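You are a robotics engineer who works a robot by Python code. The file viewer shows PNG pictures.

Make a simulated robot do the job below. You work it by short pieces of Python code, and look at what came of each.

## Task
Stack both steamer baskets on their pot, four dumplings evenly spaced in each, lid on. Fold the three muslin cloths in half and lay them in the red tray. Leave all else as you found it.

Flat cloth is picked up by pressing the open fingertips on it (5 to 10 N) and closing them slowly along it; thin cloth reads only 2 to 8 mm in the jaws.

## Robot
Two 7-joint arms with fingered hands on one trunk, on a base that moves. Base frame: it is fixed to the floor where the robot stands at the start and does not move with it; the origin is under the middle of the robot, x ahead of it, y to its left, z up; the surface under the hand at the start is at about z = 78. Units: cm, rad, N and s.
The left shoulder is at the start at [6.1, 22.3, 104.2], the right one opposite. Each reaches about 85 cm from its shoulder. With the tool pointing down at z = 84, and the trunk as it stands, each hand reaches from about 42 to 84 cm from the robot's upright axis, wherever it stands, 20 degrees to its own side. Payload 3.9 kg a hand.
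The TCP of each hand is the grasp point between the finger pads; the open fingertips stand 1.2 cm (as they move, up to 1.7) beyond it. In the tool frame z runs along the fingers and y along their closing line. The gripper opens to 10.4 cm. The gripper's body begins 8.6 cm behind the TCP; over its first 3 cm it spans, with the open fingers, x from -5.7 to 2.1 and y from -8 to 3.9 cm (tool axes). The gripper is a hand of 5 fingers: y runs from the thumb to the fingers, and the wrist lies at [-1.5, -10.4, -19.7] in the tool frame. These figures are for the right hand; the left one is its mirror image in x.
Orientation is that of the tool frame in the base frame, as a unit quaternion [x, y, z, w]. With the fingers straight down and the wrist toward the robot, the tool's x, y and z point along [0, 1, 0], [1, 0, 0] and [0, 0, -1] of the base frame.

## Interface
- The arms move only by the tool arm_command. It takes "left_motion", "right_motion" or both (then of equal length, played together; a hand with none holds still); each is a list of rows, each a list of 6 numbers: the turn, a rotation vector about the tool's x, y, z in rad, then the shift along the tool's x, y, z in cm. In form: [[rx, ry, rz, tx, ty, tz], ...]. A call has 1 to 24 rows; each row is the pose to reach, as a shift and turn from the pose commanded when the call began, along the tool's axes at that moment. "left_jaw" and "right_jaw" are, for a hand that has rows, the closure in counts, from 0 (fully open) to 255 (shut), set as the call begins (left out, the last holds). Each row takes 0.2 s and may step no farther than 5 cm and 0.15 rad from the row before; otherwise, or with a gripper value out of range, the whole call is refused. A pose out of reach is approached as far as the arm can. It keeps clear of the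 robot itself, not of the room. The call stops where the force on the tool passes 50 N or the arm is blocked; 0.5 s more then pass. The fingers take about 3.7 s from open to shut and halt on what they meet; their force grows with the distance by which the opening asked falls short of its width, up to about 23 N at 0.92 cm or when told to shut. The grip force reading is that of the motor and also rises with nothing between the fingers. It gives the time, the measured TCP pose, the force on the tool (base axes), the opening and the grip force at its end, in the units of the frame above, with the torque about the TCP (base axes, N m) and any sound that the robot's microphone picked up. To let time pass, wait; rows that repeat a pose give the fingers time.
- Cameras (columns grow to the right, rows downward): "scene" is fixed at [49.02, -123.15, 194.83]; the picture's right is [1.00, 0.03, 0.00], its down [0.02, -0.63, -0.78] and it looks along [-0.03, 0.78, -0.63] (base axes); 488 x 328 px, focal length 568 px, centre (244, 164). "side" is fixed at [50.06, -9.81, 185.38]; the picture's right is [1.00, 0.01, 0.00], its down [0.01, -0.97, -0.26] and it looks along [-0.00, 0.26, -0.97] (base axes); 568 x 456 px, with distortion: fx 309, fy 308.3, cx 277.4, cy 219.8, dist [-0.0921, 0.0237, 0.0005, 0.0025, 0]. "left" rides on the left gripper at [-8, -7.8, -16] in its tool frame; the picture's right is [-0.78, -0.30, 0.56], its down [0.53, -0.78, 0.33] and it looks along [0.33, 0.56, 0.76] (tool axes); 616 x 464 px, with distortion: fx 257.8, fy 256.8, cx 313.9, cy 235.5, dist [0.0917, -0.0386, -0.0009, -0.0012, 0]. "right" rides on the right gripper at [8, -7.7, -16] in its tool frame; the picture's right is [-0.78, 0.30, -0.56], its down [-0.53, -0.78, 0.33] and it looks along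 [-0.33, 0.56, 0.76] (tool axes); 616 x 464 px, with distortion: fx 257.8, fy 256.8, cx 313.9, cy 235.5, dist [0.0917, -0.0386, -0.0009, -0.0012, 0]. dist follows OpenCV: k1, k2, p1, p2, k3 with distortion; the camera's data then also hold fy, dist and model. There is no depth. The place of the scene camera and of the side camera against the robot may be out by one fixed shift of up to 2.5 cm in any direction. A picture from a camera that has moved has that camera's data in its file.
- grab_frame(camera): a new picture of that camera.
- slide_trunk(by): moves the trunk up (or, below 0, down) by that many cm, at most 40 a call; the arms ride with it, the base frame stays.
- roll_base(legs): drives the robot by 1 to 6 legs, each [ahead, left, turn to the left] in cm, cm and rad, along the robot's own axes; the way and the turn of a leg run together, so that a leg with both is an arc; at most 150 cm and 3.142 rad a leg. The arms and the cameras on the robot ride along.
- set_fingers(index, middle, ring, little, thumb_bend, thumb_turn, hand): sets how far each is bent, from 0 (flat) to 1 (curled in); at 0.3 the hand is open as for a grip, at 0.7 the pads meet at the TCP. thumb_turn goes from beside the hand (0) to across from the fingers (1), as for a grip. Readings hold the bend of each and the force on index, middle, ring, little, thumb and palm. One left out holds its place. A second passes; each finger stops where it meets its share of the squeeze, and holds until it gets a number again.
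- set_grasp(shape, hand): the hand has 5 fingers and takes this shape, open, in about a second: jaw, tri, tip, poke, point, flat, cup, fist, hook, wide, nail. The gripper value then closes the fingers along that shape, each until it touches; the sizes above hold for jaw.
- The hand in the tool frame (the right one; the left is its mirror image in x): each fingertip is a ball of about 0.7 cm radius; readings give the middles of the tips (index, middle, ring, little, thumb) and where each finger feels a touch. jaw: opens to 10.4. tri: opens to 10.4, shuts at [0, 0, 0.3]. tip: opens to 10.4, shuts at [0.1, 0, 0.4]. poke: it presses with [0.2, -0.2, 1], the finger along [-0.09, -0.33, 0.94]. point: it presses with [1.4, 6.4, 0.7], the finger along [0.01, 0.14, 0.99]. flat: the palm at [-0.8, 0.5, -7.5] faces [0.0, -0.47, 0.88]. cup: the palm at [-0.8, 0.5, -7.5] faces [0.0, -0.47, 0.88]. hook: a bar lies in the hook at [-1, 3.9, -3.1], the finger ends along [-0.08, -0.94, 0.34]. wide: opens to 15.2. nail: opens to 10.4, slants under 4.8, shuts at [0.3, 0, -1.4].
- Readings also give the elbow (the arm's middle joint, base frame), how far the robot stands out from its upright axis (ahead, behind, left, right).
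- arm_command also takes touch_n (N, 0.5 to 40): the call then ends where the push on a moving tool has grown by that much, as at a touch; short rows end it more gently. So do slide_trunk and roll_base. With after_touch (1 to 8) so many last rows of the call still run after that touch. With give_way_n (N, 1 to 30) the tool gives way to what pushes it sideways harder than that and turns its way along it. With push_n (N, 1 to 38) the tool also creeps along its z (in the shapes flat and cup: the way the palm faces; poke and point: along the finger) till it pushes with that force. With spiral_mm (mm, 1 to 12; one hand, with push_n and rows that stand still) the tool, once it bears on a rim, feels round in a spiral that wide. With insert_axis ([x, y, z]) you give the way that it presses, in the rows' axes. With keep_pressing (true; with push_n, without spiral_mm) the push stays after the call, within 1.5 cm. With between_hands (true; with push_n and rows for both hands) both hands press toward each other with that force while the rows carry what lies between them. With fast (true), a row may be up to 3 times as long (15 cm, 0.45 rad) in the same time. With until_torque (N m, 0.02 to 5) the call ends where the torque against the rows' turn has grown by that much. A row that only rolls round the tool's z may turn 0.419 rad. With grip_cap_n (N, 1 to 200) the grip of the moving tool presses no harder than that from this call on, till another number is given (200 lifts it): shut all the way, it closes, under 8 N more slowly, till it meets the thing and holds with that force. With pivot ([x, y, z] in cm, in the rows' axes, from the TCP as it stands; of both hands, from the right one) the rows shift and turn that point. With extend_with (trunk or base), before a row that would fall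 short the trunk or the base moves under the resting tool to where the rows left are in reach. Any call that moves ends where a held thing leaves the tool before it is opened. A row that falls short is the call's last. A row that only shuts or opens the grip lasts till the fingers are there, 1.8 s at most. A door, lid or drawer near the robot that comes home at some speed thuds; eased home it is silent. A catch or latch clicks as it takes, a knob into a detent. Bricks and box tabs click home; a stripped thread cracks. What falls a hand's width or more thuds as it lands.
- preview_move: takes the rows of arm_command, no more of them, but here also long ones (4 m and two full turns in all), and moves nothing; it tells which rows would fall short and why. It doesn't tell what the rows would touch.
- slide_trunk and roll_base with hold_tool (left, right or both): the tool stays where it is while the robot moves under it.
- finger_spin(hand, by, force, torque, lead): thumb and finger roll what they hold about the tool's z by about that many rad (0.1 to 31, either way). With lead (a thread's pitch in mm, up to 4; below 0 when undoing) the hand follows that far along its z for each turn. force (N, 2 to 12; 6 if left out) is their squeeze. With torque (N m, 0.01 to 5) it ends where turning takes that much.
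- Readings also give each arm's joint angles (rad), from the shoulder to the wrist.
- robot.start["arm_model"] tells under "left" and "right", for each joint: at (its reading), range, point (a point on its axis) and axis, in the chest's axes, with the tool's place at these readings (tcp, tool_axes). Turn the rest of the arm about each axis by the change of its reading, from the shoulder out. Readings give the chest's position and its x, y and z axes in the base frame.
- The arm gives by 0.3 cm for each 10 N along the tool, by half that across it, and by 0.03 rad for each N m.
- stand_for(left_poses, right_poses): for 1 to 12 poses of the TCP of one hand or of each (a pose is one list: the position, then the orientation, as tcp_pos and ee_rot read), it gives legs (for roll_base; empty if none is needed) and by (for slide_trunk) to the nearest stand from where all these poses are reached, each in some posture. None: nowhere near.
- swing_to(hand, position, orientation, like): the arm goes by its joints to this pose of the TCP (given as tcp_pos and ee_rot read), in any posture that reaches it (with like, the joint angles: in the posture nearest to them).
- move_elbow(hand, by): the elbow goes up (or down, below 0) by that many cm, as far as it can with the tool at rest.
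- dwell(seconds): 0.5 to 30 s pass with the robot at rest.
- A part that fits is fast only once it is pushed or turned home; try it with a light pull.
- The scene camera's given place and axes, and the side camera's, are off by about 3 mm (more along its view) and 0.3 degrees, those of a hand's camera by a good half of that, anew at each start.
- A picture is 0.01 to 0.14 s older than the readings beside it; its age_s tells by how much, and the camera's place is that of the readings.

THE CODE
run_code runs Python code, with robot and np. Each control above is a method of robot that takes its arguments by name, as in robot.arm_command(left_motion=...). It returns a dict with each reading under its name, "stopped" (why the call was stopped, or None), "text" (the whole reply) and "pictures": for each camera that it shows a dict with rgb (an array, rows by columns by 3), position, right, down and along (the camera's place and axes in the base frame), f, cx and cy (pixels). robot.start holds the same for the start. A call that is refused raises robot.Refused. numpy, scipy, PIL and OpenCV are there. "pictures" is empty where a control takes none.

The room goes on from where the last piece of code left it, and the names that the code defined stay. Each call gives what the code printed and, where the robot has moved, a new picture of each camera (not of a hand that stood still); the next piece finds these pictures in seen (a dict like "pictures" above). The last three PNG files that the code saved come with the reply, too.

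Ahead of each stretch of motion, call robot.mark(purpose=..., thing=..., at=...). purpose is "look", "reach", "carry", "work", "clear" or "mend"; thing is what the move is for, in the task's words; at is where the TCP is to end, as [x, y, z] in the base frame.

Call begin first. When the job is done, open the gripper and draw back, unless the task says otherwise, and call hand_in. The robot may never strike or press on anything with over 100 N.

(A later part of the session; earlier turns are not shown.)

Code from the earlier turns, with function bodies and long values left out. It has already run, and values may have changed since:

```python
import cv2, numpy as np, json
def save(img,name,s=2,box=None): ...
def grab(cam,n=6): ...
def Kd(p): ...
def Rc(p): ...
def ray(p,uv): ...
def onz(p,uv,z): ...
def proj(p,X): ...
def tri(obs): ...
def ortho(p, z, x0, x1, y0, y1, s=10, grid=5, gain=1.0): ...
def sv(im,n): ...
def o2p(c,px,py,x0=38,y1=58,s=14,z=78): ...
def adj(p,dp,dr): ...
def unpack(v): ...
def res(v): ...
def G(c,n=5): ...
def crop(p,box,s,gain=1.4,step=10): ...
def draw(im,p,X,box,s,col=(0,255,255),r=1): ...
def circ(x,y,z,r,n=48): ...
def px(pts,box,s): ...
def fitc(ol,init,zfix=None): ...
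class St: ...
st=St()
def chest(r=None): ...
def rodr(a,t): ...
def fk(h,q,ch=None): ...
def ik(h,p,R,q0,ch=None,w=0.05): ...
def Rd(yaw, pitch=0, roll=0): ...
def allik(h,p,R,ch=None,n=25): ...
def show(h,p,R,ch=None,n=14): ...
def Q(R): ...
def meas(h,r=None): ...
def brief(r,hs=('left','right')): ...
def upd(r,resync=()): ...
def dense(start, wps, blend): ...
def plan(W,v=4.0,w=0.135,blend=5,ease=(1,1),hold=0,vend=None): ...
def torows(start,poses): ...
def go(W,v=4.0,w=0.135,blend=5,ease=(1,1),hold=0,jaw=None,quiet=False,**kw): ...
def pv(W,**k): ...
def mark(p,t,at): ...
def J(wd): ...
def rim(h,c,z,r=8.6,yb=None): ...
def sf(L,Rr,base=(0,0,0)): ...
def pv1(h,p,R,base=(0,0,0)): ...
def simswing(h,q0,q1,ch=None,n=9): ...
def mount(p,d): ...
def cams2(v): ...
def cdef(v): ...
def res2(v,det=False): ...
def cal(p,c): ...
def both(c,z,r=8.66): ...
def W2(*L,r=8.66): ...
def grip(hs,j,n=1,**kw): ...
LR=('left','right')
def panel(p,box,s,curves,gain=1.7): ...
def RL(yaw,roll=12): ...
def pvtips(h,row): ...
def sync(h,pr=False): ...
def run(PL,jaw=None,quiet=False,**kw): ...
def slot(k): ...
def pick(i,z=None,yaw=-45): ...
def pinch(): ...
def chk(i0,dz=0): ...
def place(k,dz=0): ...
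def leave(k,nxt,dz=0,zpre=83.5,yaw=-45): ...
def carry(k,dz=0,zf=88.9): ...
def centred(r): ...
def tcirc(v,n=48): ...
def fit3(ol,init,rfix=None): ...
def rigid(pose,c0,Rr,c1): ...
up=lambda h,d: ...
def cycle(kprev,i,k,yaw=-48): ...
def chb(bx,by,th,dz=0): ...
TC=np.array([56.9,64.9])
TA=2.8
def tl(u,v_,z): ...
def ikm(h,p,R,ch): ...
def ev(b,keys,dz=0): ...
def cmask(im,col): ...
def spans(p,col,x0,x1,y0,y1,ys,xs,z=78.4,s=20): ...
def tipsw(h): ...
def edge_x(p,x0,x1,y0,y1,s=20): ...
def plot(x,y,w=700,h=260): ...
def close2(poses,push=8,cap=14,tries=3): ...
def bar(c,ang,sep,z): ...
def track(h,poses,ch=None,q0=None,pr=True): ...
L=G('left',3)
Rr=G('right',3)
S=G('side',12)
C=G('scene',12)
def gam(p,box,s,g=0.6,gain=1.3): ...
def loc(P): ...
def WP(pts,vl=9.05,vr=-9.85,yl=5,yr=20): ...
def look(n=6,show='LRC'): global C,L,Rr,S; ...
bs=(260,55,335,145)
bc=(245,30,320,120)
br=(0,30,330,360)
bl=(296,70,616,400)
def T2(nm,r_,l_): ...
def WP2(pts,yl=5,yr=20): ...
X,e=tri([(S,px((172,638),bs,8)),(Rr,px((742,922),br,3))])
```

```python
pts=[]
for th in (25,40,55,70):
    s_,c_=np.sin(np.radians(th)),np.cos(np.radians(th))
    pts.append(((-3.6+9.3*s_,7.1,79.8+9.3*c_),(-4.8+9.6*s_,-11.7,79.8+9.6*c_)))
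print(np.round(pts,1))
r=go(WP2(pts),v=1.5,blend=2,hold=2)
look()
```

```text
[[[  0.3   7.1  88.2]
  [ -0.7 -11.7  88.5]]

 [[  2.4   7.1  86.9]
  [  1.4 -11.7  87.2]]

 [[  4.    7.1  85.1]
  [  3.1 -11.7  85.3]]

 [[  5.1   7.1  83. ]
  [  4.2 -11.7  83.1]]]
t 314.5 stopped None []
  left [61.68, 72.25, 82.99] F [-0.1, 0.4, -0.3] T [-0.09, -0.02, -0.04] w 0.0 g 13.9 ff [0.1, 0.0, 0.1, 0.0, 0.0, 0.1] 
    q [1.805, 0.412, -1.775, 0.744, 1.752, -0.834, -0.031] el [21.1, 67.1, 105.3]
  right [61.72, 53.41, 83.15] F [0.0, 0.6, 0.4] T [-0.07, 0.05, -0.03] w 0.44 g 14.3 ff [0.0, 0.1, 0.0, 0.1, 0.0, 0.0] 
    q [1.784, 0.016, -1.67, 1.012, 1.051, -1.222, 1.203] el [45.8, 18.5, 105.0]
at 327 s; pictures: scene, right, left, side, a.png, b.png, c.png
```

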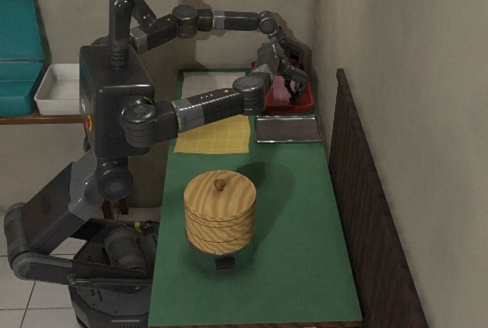

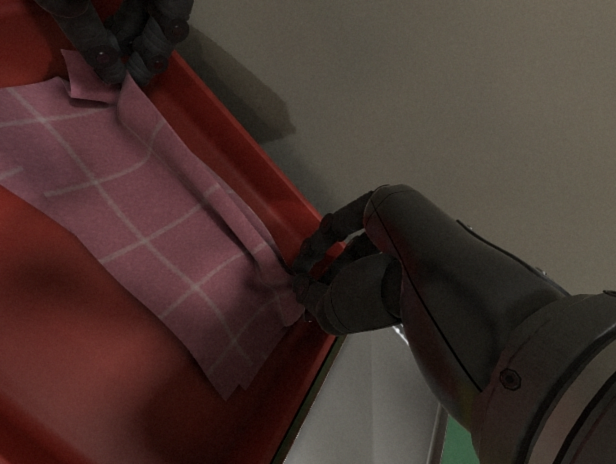

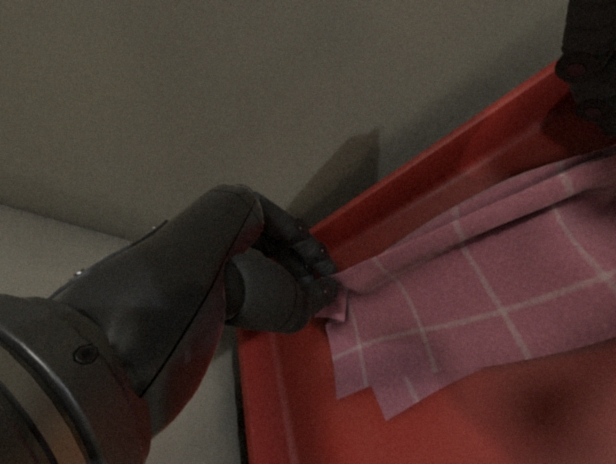

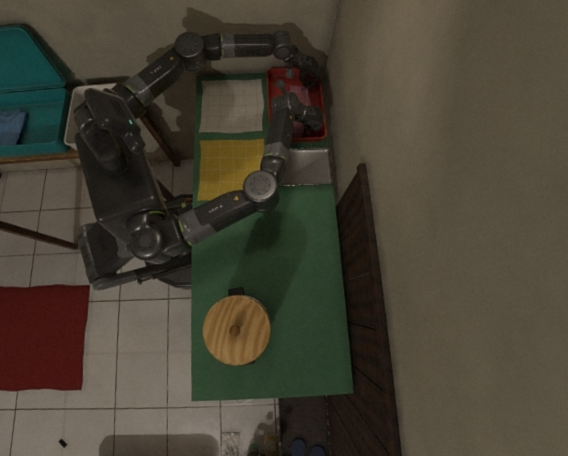

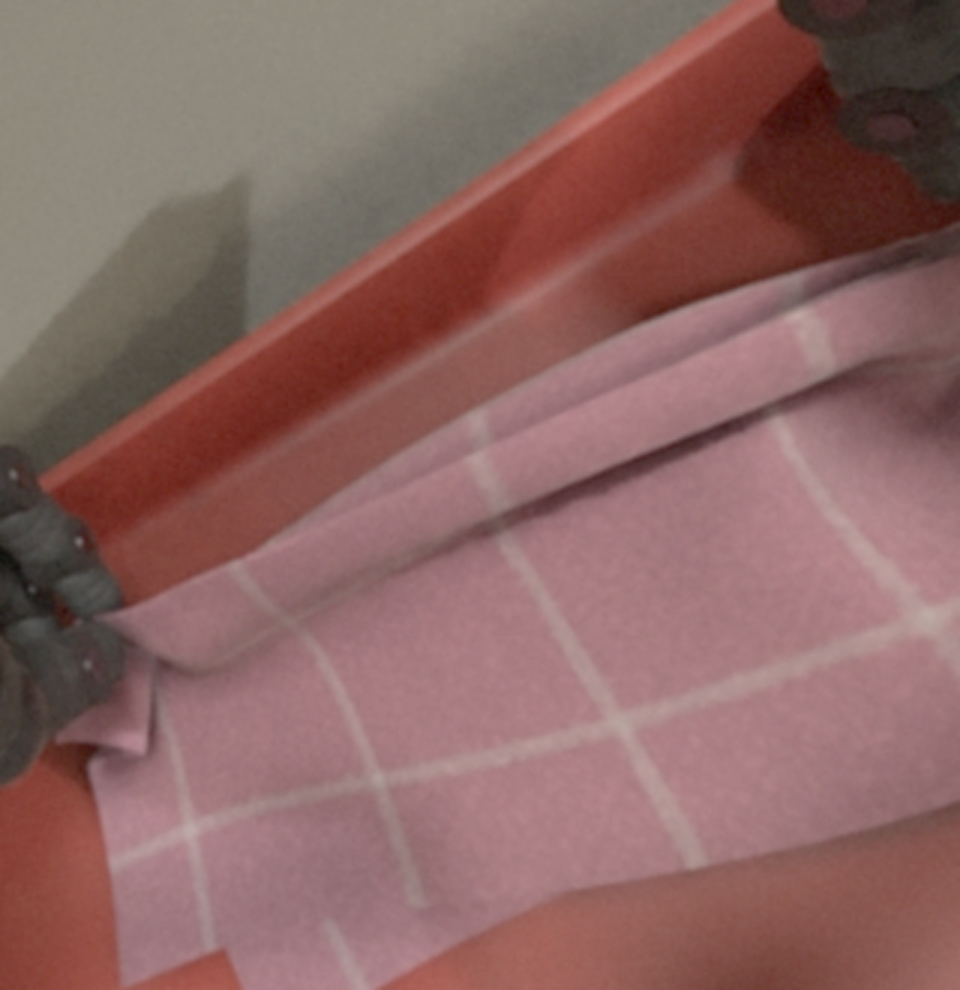

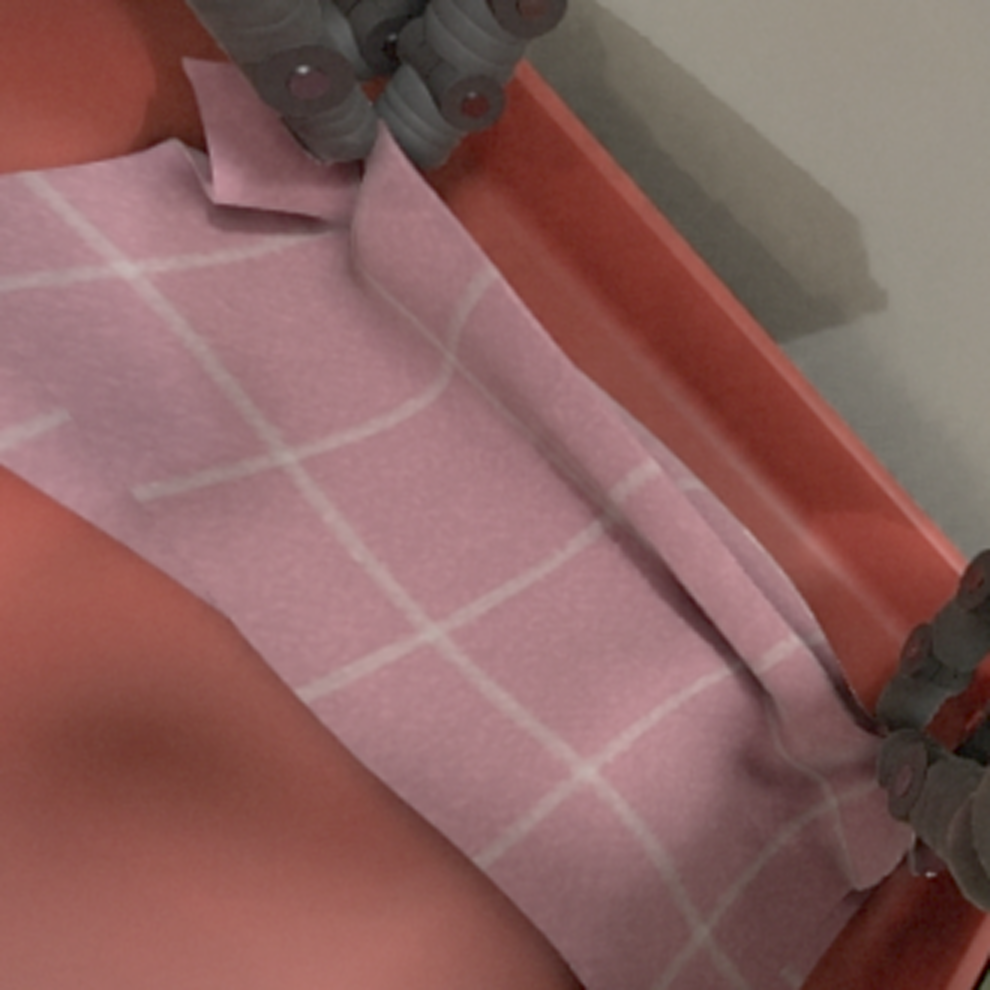

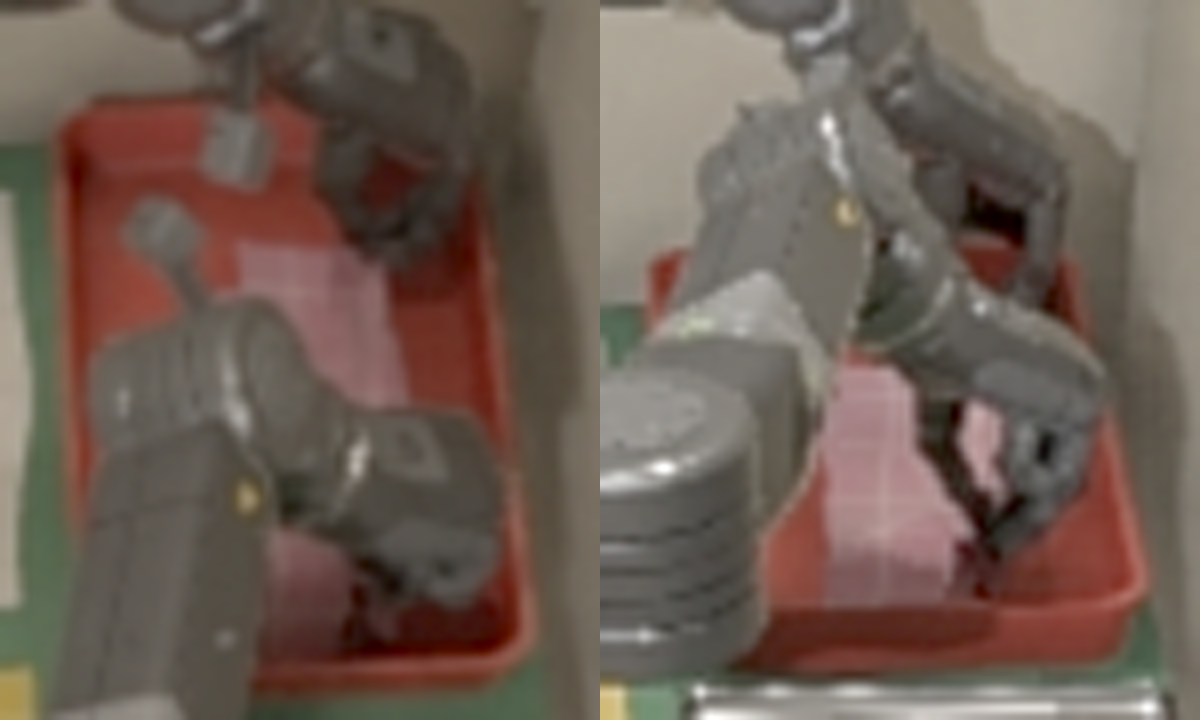

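```python
def tortho(p,z=78.9,u0=-12,u1=13,v0=-18,v1=18,s=22,g=0.6,gain=1.3):
    us=np.arange(u0,u1,1/s); vs=np.arange(v1,v0,-1/s); U,V=np.meshgrid(us,vs); a=np.radians(TA)
    Wd=np.c_[(TC[0]+U*np.cos(a)-V*np.sin(a)).ravel(),(TC[1]+U*np.sin(a)+V*np.cos(a)).ravel(),np.full(U.size,z)]
    c=(Wd-p['position'])@Rc(p).T
    K,d=Kd(p); x=c[:,0]/c[:,2]; y=c[:,1]/c[:,2]; r2=x*x+y*y; k=1+d[0]*r2+d[1]*r2*r2
    u=K[0,0]*(x*k+2*d[2]*x*y+d[3]*(r2+2*x*x))+K[0,2]; v=K[1,1]*(y*k+d[2]*(r2+2*y*y)+2*d[3]*x*y)+K[1,2]
    u[(c[:,2]<=0)|(r2>3.0)]=-10
    im=cv2.remap(p['rgb'],u.reshape(U.shape).astype(np.float32),v.reshape(U.shape).astype(np.float32),cv2.INTER_CUBIC)
    im=(np.clip((im/255.*gain)**g,0,1)*255).astype(np.uint8)
    for gx in range(int(np.ceil(u0/5))*5,int(u1),5):
        cv2.putText(im,'%d'%gx,(int((gx-u0)*s)-8,12),0,0.45,(255,255,255),1)
        for gy in range(int(np.ceil(v0/5))*5,int(v1),5): cv2.drawMarker(im,(int((gx-u0)*s),int((v1-gy)*s)),(0,255,255),cv2.MARKER_CROSS,6,1)
    for gy in range(int(np.ceil(v0/5))*5,int(v1),5): cv2.putText(im,'%d'%gy,(1,int((v1-gy)*s)+4),0,0.45,(255,255,255),1)
    return im
sv(np.hstack([tortho(L),tortho(Rr)]),'a.png')
```

```text
at 327 s; pictures: a.png
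```

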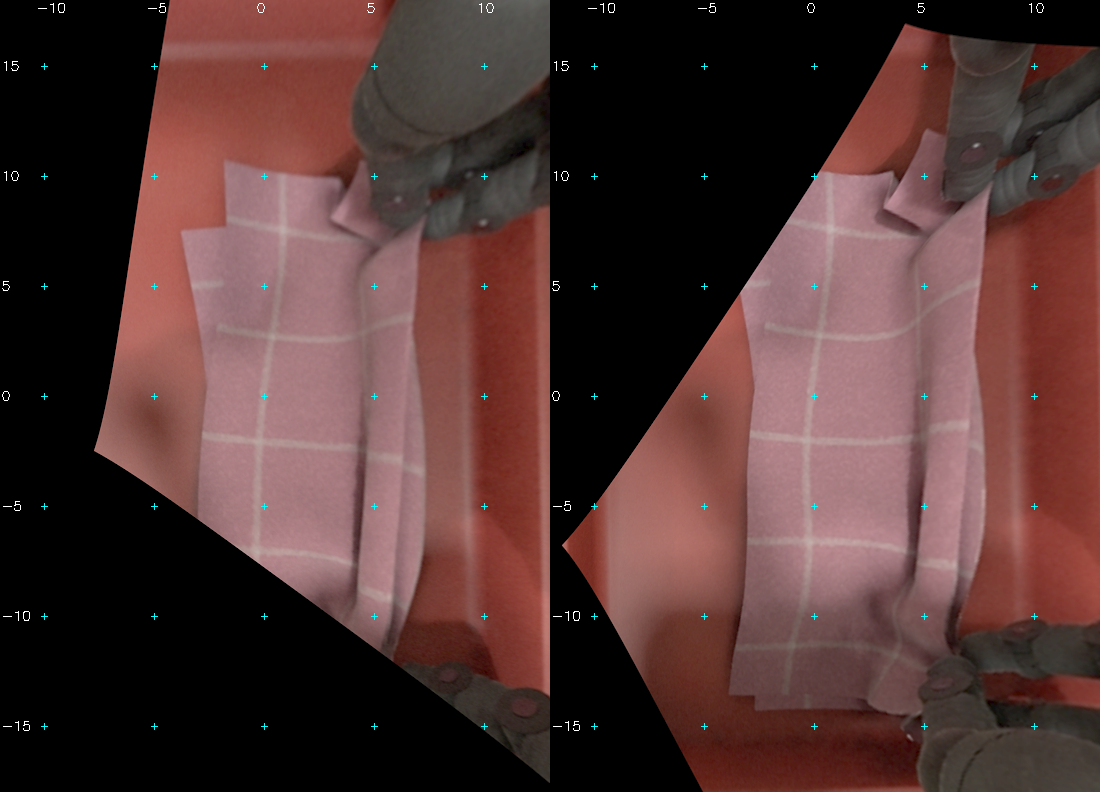

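```python
W={'left':[(tl(5.6,7.1,81.4),Rd(5,6)),(tl(5.8,7.1,80.4),Rd(5,12))],'right':[(tl(5.0,-11.7,81.5),Rd(20,6)),(tl(5.2,-11.7,80.4),Rd(20,12))]}
r=go(W,v=1.0,blend=1,hold=1,touch_n=4)
look()
sv(np.hstack([tortho(L),tortho(Rr)]),'a.png')
```

```text
t 331.7 stopped None []
  left [62.33, 72.27, 80.46] F [0.1, 0.0, 0.9] T [-0.08, 0.0, -0.05] w 0.0 g 13.8 ff [0.0, 0.0, 0.0, 0.0, 0.0, 0.0] 
    q [1.773, 0.536, -1.857, 0.972, 1.632, -0.499, 0.15] el [18.1, 69.8, 104.0]
  right [62.64, 53.43, 80.45] F [0.0, 0.9, 1.2] T [-0.08, 0.08, -0.04] w 0.44 g 13.7 ff [0.0, 0.0, 0.0, 0.0, 0.0, 0.1] 
    q [1.758, 0.052, -1.792, 1.162, 0.792, -1.152, 1.47] el [46.4, 17.4, 103.7]
at 332 s; pictures: scene, right, left, side, b.png, c.png, a.png
```

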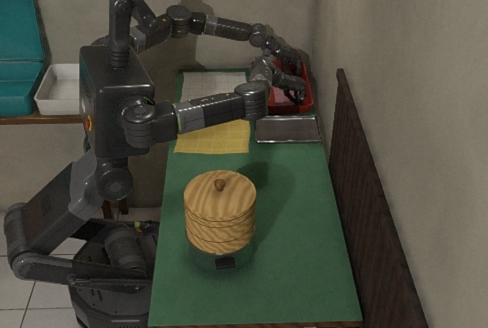

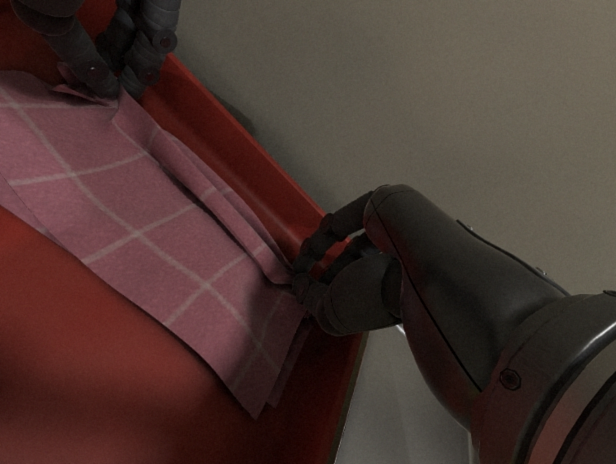

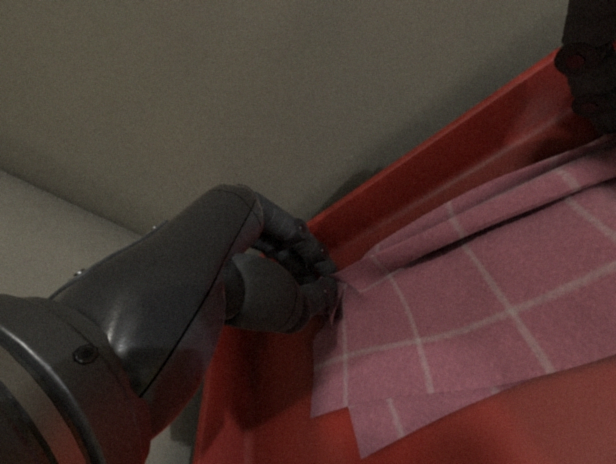

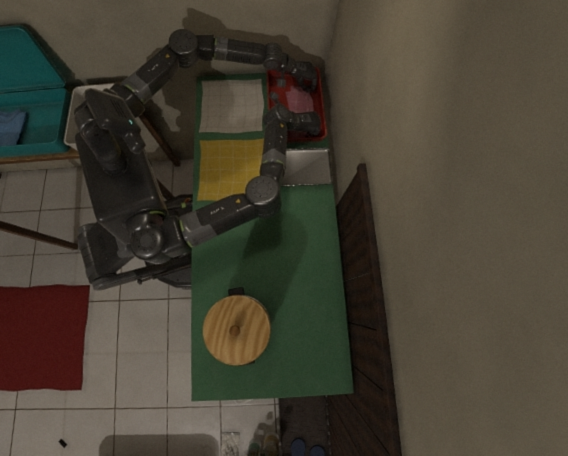

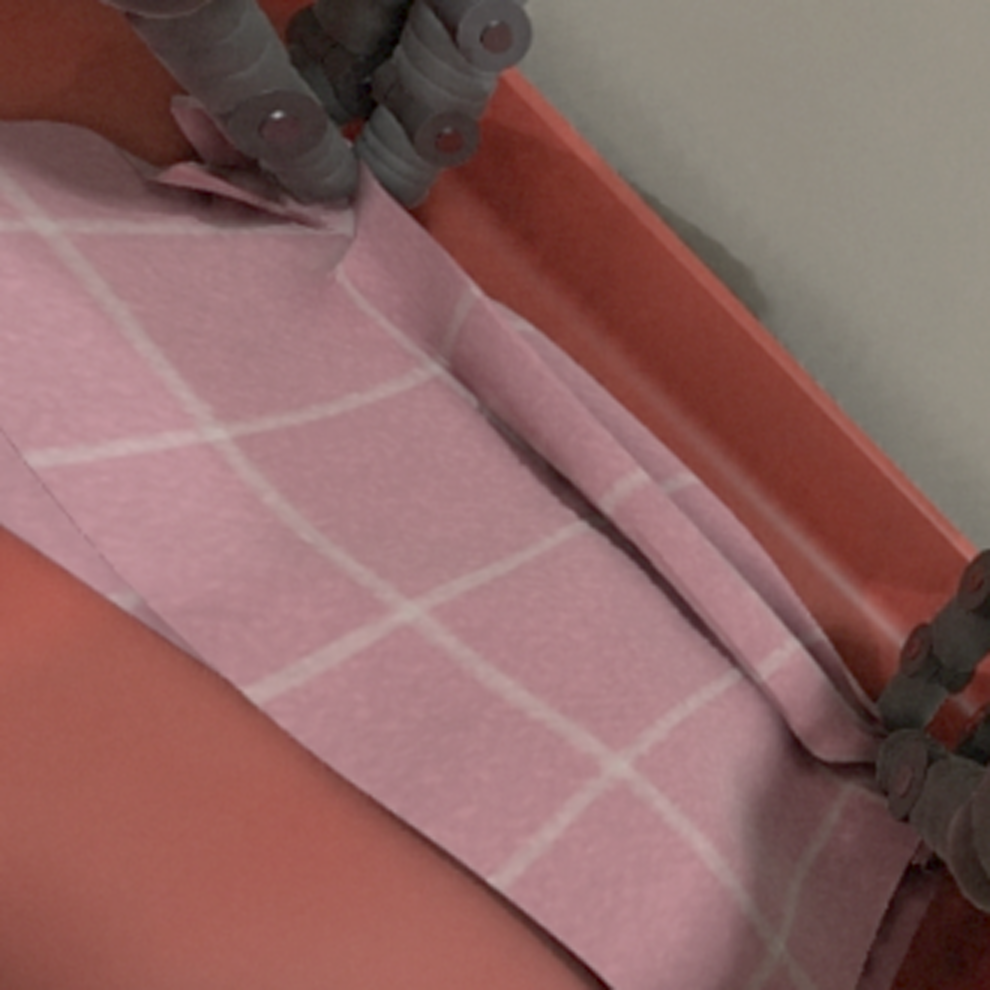

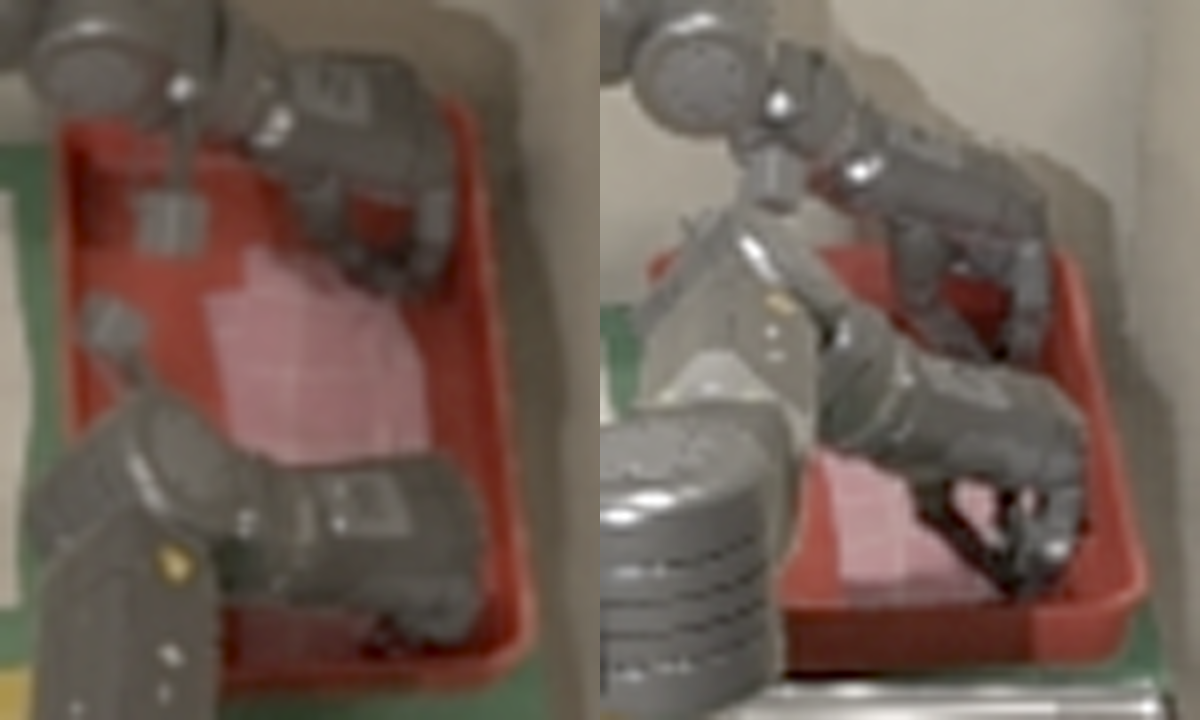

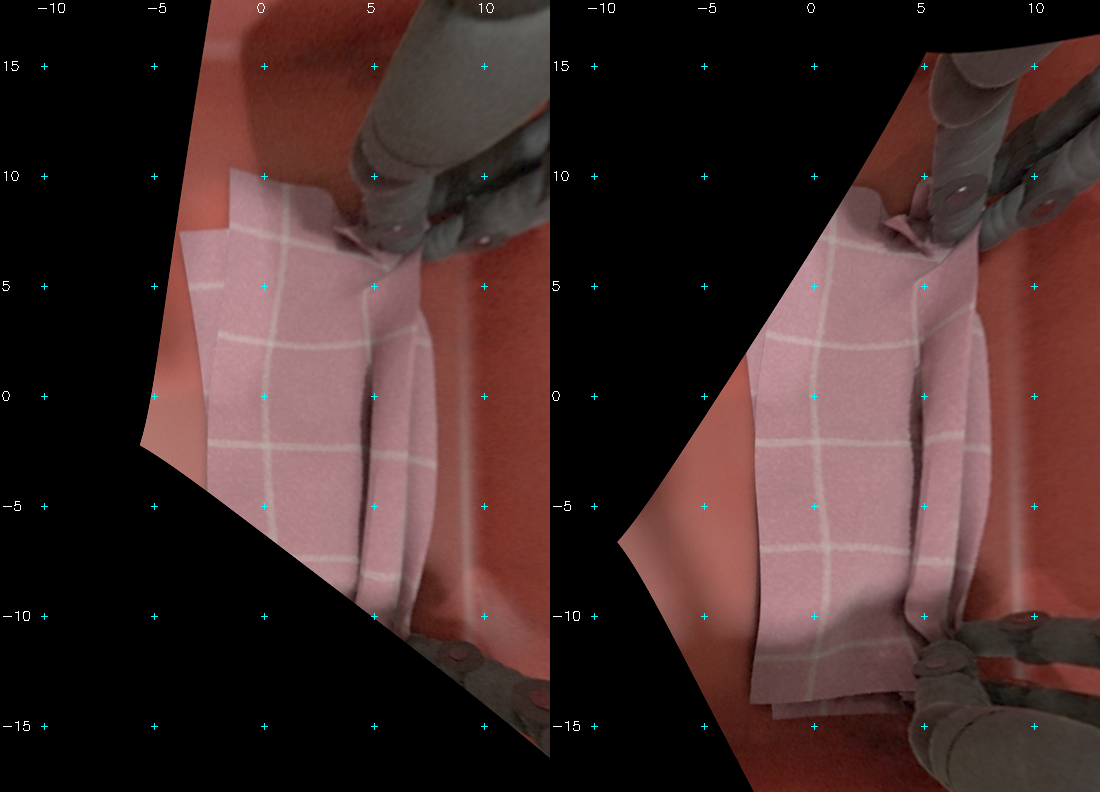

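```python
mark('clear','pink muslin cloth',tl(0,9.5,86))
r=grip(LR,J(1.8),3,quiet=True); print(r['left_gripper_width'],r['right_gripper_width'])
W={'left':[(tl(5.8,7.1,84.0),Rd(5,12)),(tl(0.8,9.3,86),Rd(3,12))],'right':[(tl(5.2,-11.7,84.0),Rd(20,12)),(tl(0.3,-11.7,86),Rd(12,12))]}
r=go(W,v=2.0,blend=1.5,hold=1,jaw=J(3.6))
look()
sv(np.hstack([tortho(L),tortho(Rr)]),'a.png')
print(r['left_fingertips'],r['right_fingertips'])
```

```text
1.89 1.89
t 334.9 stopped None []
  left [57.29, 74.26, 85.98] F [-0.1, 0.5, -0.2] T [-0.07, -0.04, -0.06] w 3.59 g 0.0 ff [0.0, 0.0, 0.1, 0.1, 0.0, 0.0] 
    q [1.892, 0.728, -1.854, 1.199, 1.648, -0.576, 0.115] el [12.6, 73.1, 107.1]
  right [57.82, 53.14, 86.04] F [0.2, 0.3, 0.6] T [-0.06, 0.1, -0.02] w 3.61 g 0.1 ff [0.0, 0.0, 0.0, 0.0, 0.1, 0.0] 
    q [1.855, 0.017, -1.742, 1.299, 0.852, -1.419, 1.62] el [45.7, 18.4, 107.2]
[[-0.87, 2.44, 0.38], [0.93, 2.57, 0.43], [2.51, -0.71, -5.51], [3.71, -0.96, -6.16], [-0.05, -2.59, 0.35]] [[0.93, 2.48, 0.44], [-0.95, 2.52, 0.37], [-2.5, -0.75, -5.5], [-3.67, -0.76, -6.14], [-0.01, -2.67, 0.31]]
at 335 s; pictures: scene, right, left, side, b.png, c.png, a.png
```

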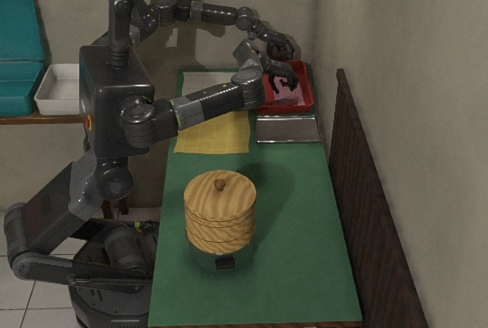

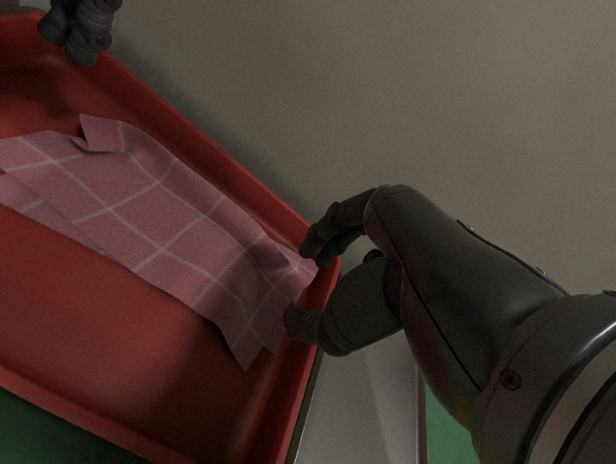

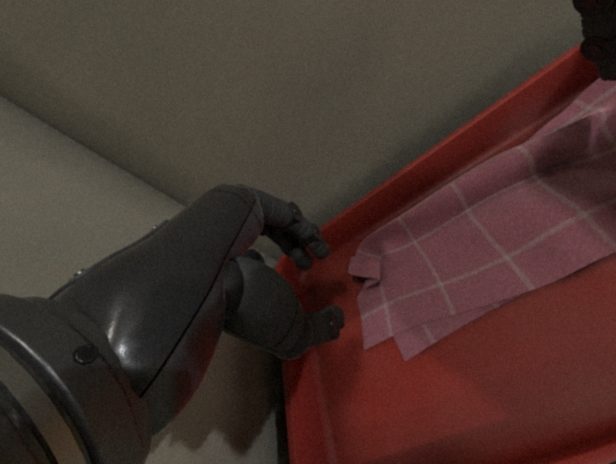

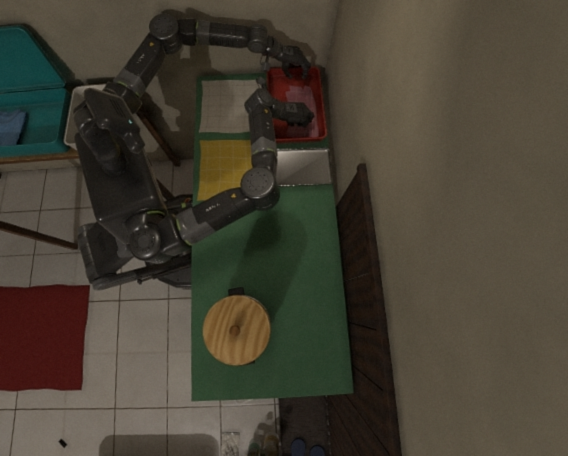

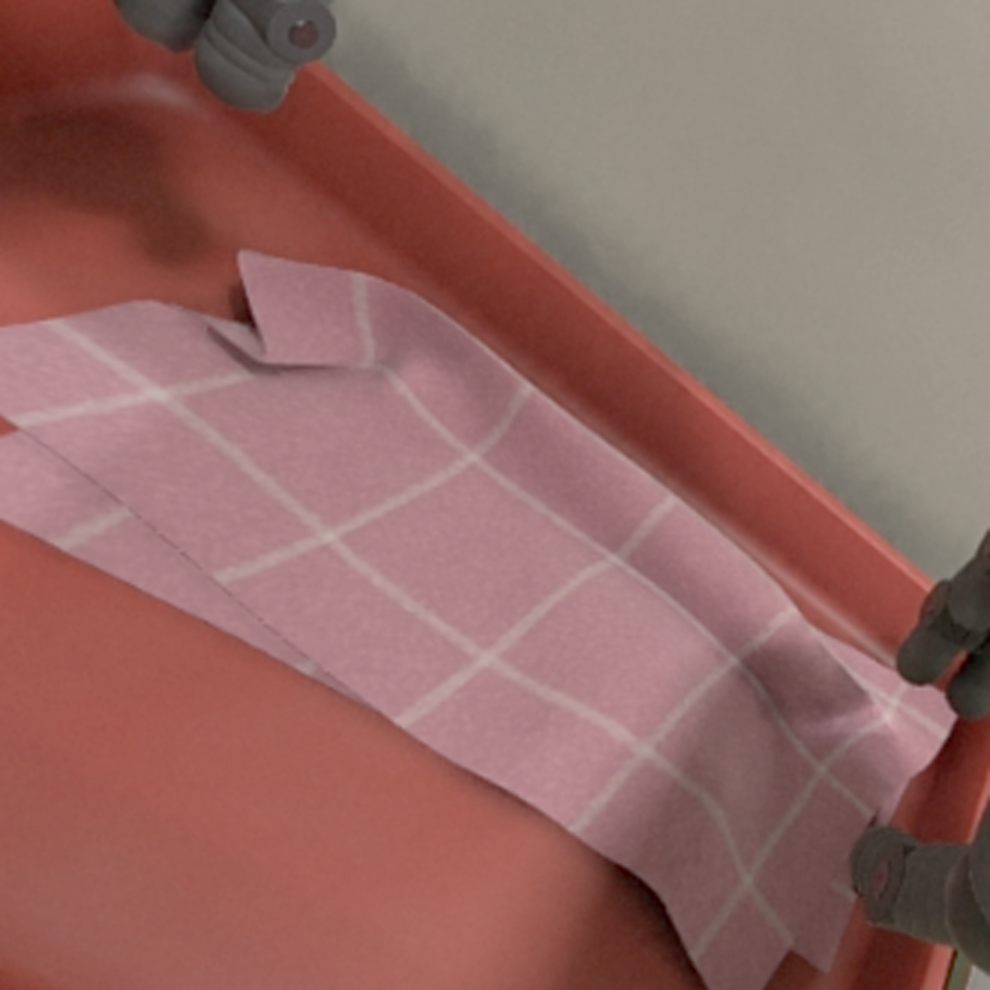

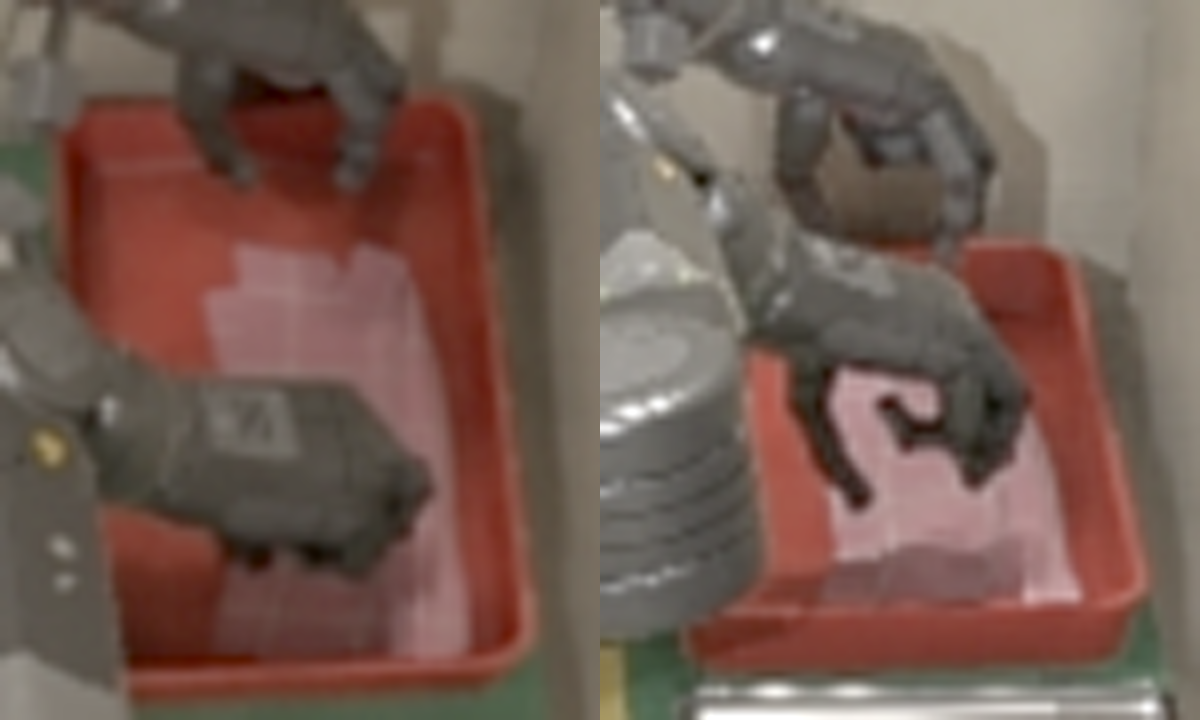

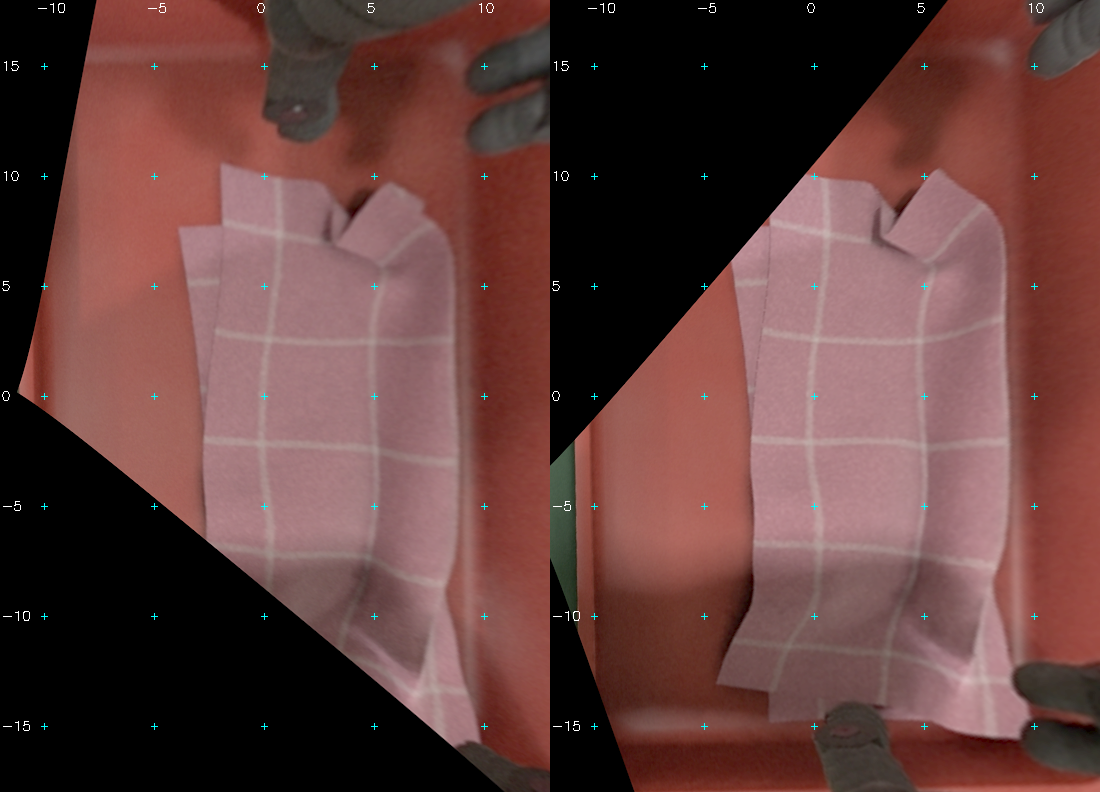

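```python
bR=(150,220,350,400); bL=(330,230,520,390)
sv(np.hstack([gam(Rr,bR,5,0.5),]),'b.png'); sv(gam(L,bL,5),'a.png')
sv(np.hstack([tortho(S,78.9,s=22)]),'c.png')
print(loc(Rr['position']),loc(L['position']))
```

```text
[[-11.8  -5.7 100.2]] [[-10.1   1.3 100. ]]
at 335 s; pictures: b.png, a.png, c.png
```

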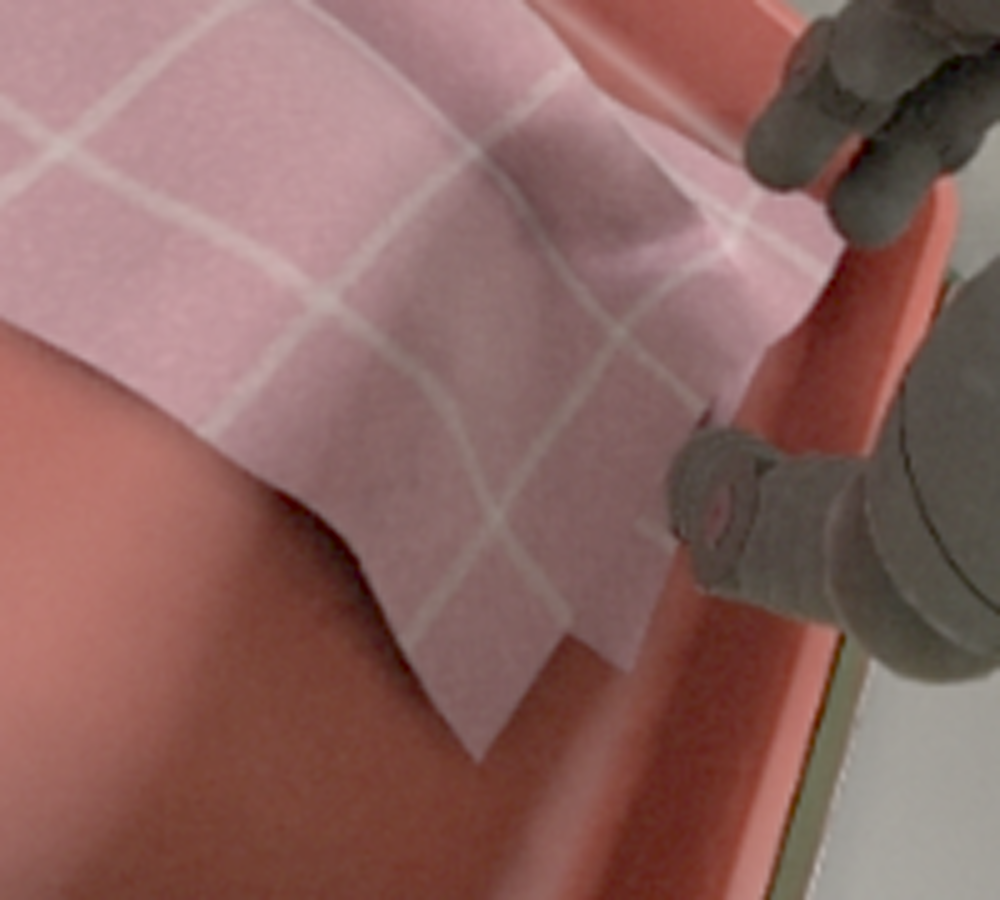

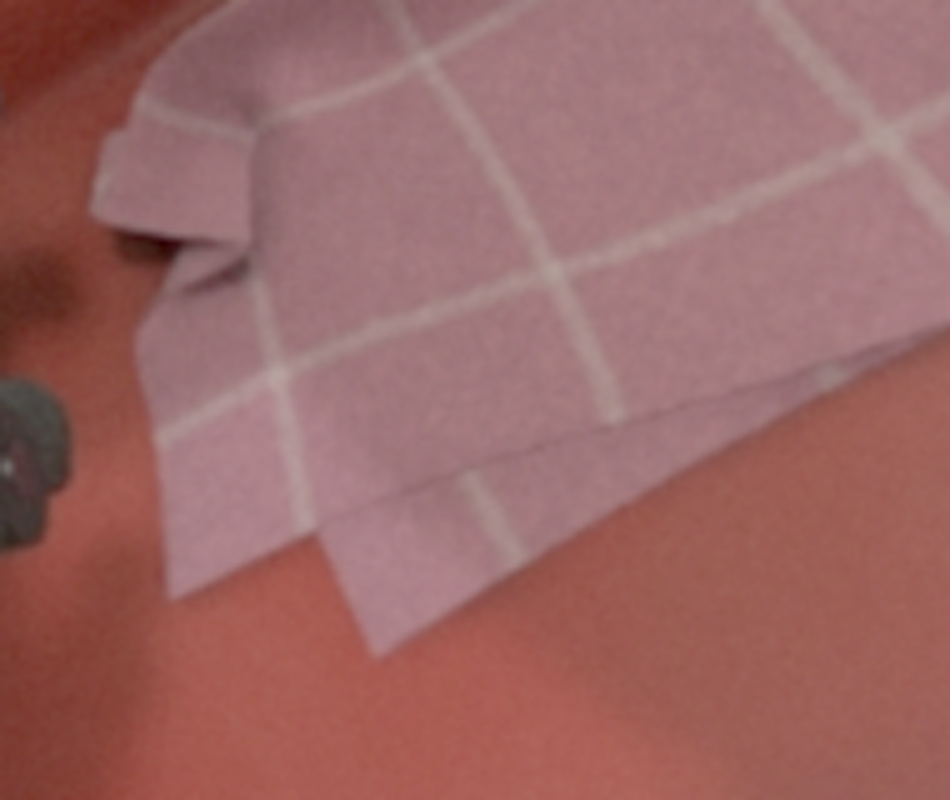

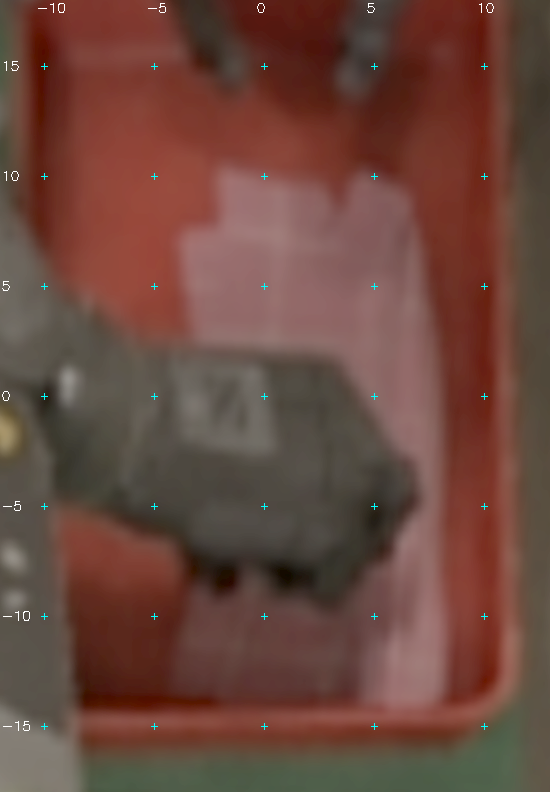

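```python
TH={h:np.array(st.r[h+'_fingertips'][4]) for h in LR}
RL,RR=Rd(-4,15),Rd(11,15)
def th(h,u,v,z,R): return (tl(u,v,z)-R@TH[h],R)
W={'left':[th('left',-3.0,6.9,82.5,RL),th('left',-3.0,6.9,79.9,RL)],'right':[th('right',-3.5,-12.4,82.5,RR),th('right',-3.5,-12.4,79.9,RR)]}
for h in LR: track(h,W[h])
mark('mend','pink muslin cloth',W['left'][-1][0])
r=go(W,v=[2.0,1.2],blend=1.5,hold=1)
look()
sv(np.hstack([tortho(L),tortho(Rr)]),'a.png')
```

```text
left [56.  71.5 83.5] err 0.00 q [ 1.82  0.79 -1.83  1.31  1.67 -0.48 -0.  ] pts [[11.1, 74.2, 105.3], [40.9, 74.1, 99.9]]
left [56.  71.5 80.9] err 0.00 q [ 1.78  0.78 -1.84  1.29  1.66 -0.43 -0.01] pts [[11.4, 74.1, 104.2], [40.9, 74.1, 97.3]]
right [56.5 52.8 83.5] err 0.00 q [ 1.82  0.   -1.79  1.36  0.77 -1.45  1.74] pts [[45.8, 19.0, 105.7], [41.8, 48.5, 99.8]]
right [56.5 52.8 80.9] err 0.00 q [ 1.78 -0.01 -1.82  1.34  0.73 -1.43  1.77] pts [[45.7, 19.2, 104.3], [41.8, 48.5, 97.2]]
t 336.5 stopped None []
  left [56.01, 71.57, 80.95] F [0.0, 0.7, 0.1] T [-0.1, -0.01, -0.08] w 3.59 g 0.1 ff [0.0, 0.0, 0.0, 0.0, 0.1, 0.0] 
    q [1.775, 0.782, -1.822, 1.299, 1.632, -0.442, 0.021] el [11.2, 74.0, 104.1]
  right [56.5, 52.79, 80.92] F [0.3, 0.4, 0.7] T [-0.07, 0.13, -0.03] w 3.61 g 0.1 ff [0.0, 0.0, 0.1, 0.0, 0.0, 0.0] 
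    q [1.782, 0.003, -1.822, 1.354, 0.737, -1.426, 1.766] el [45.6, 18.8, 104.5]
at 337 s; pictures: scene, right, left, side, b.png, c.png, a.png
```

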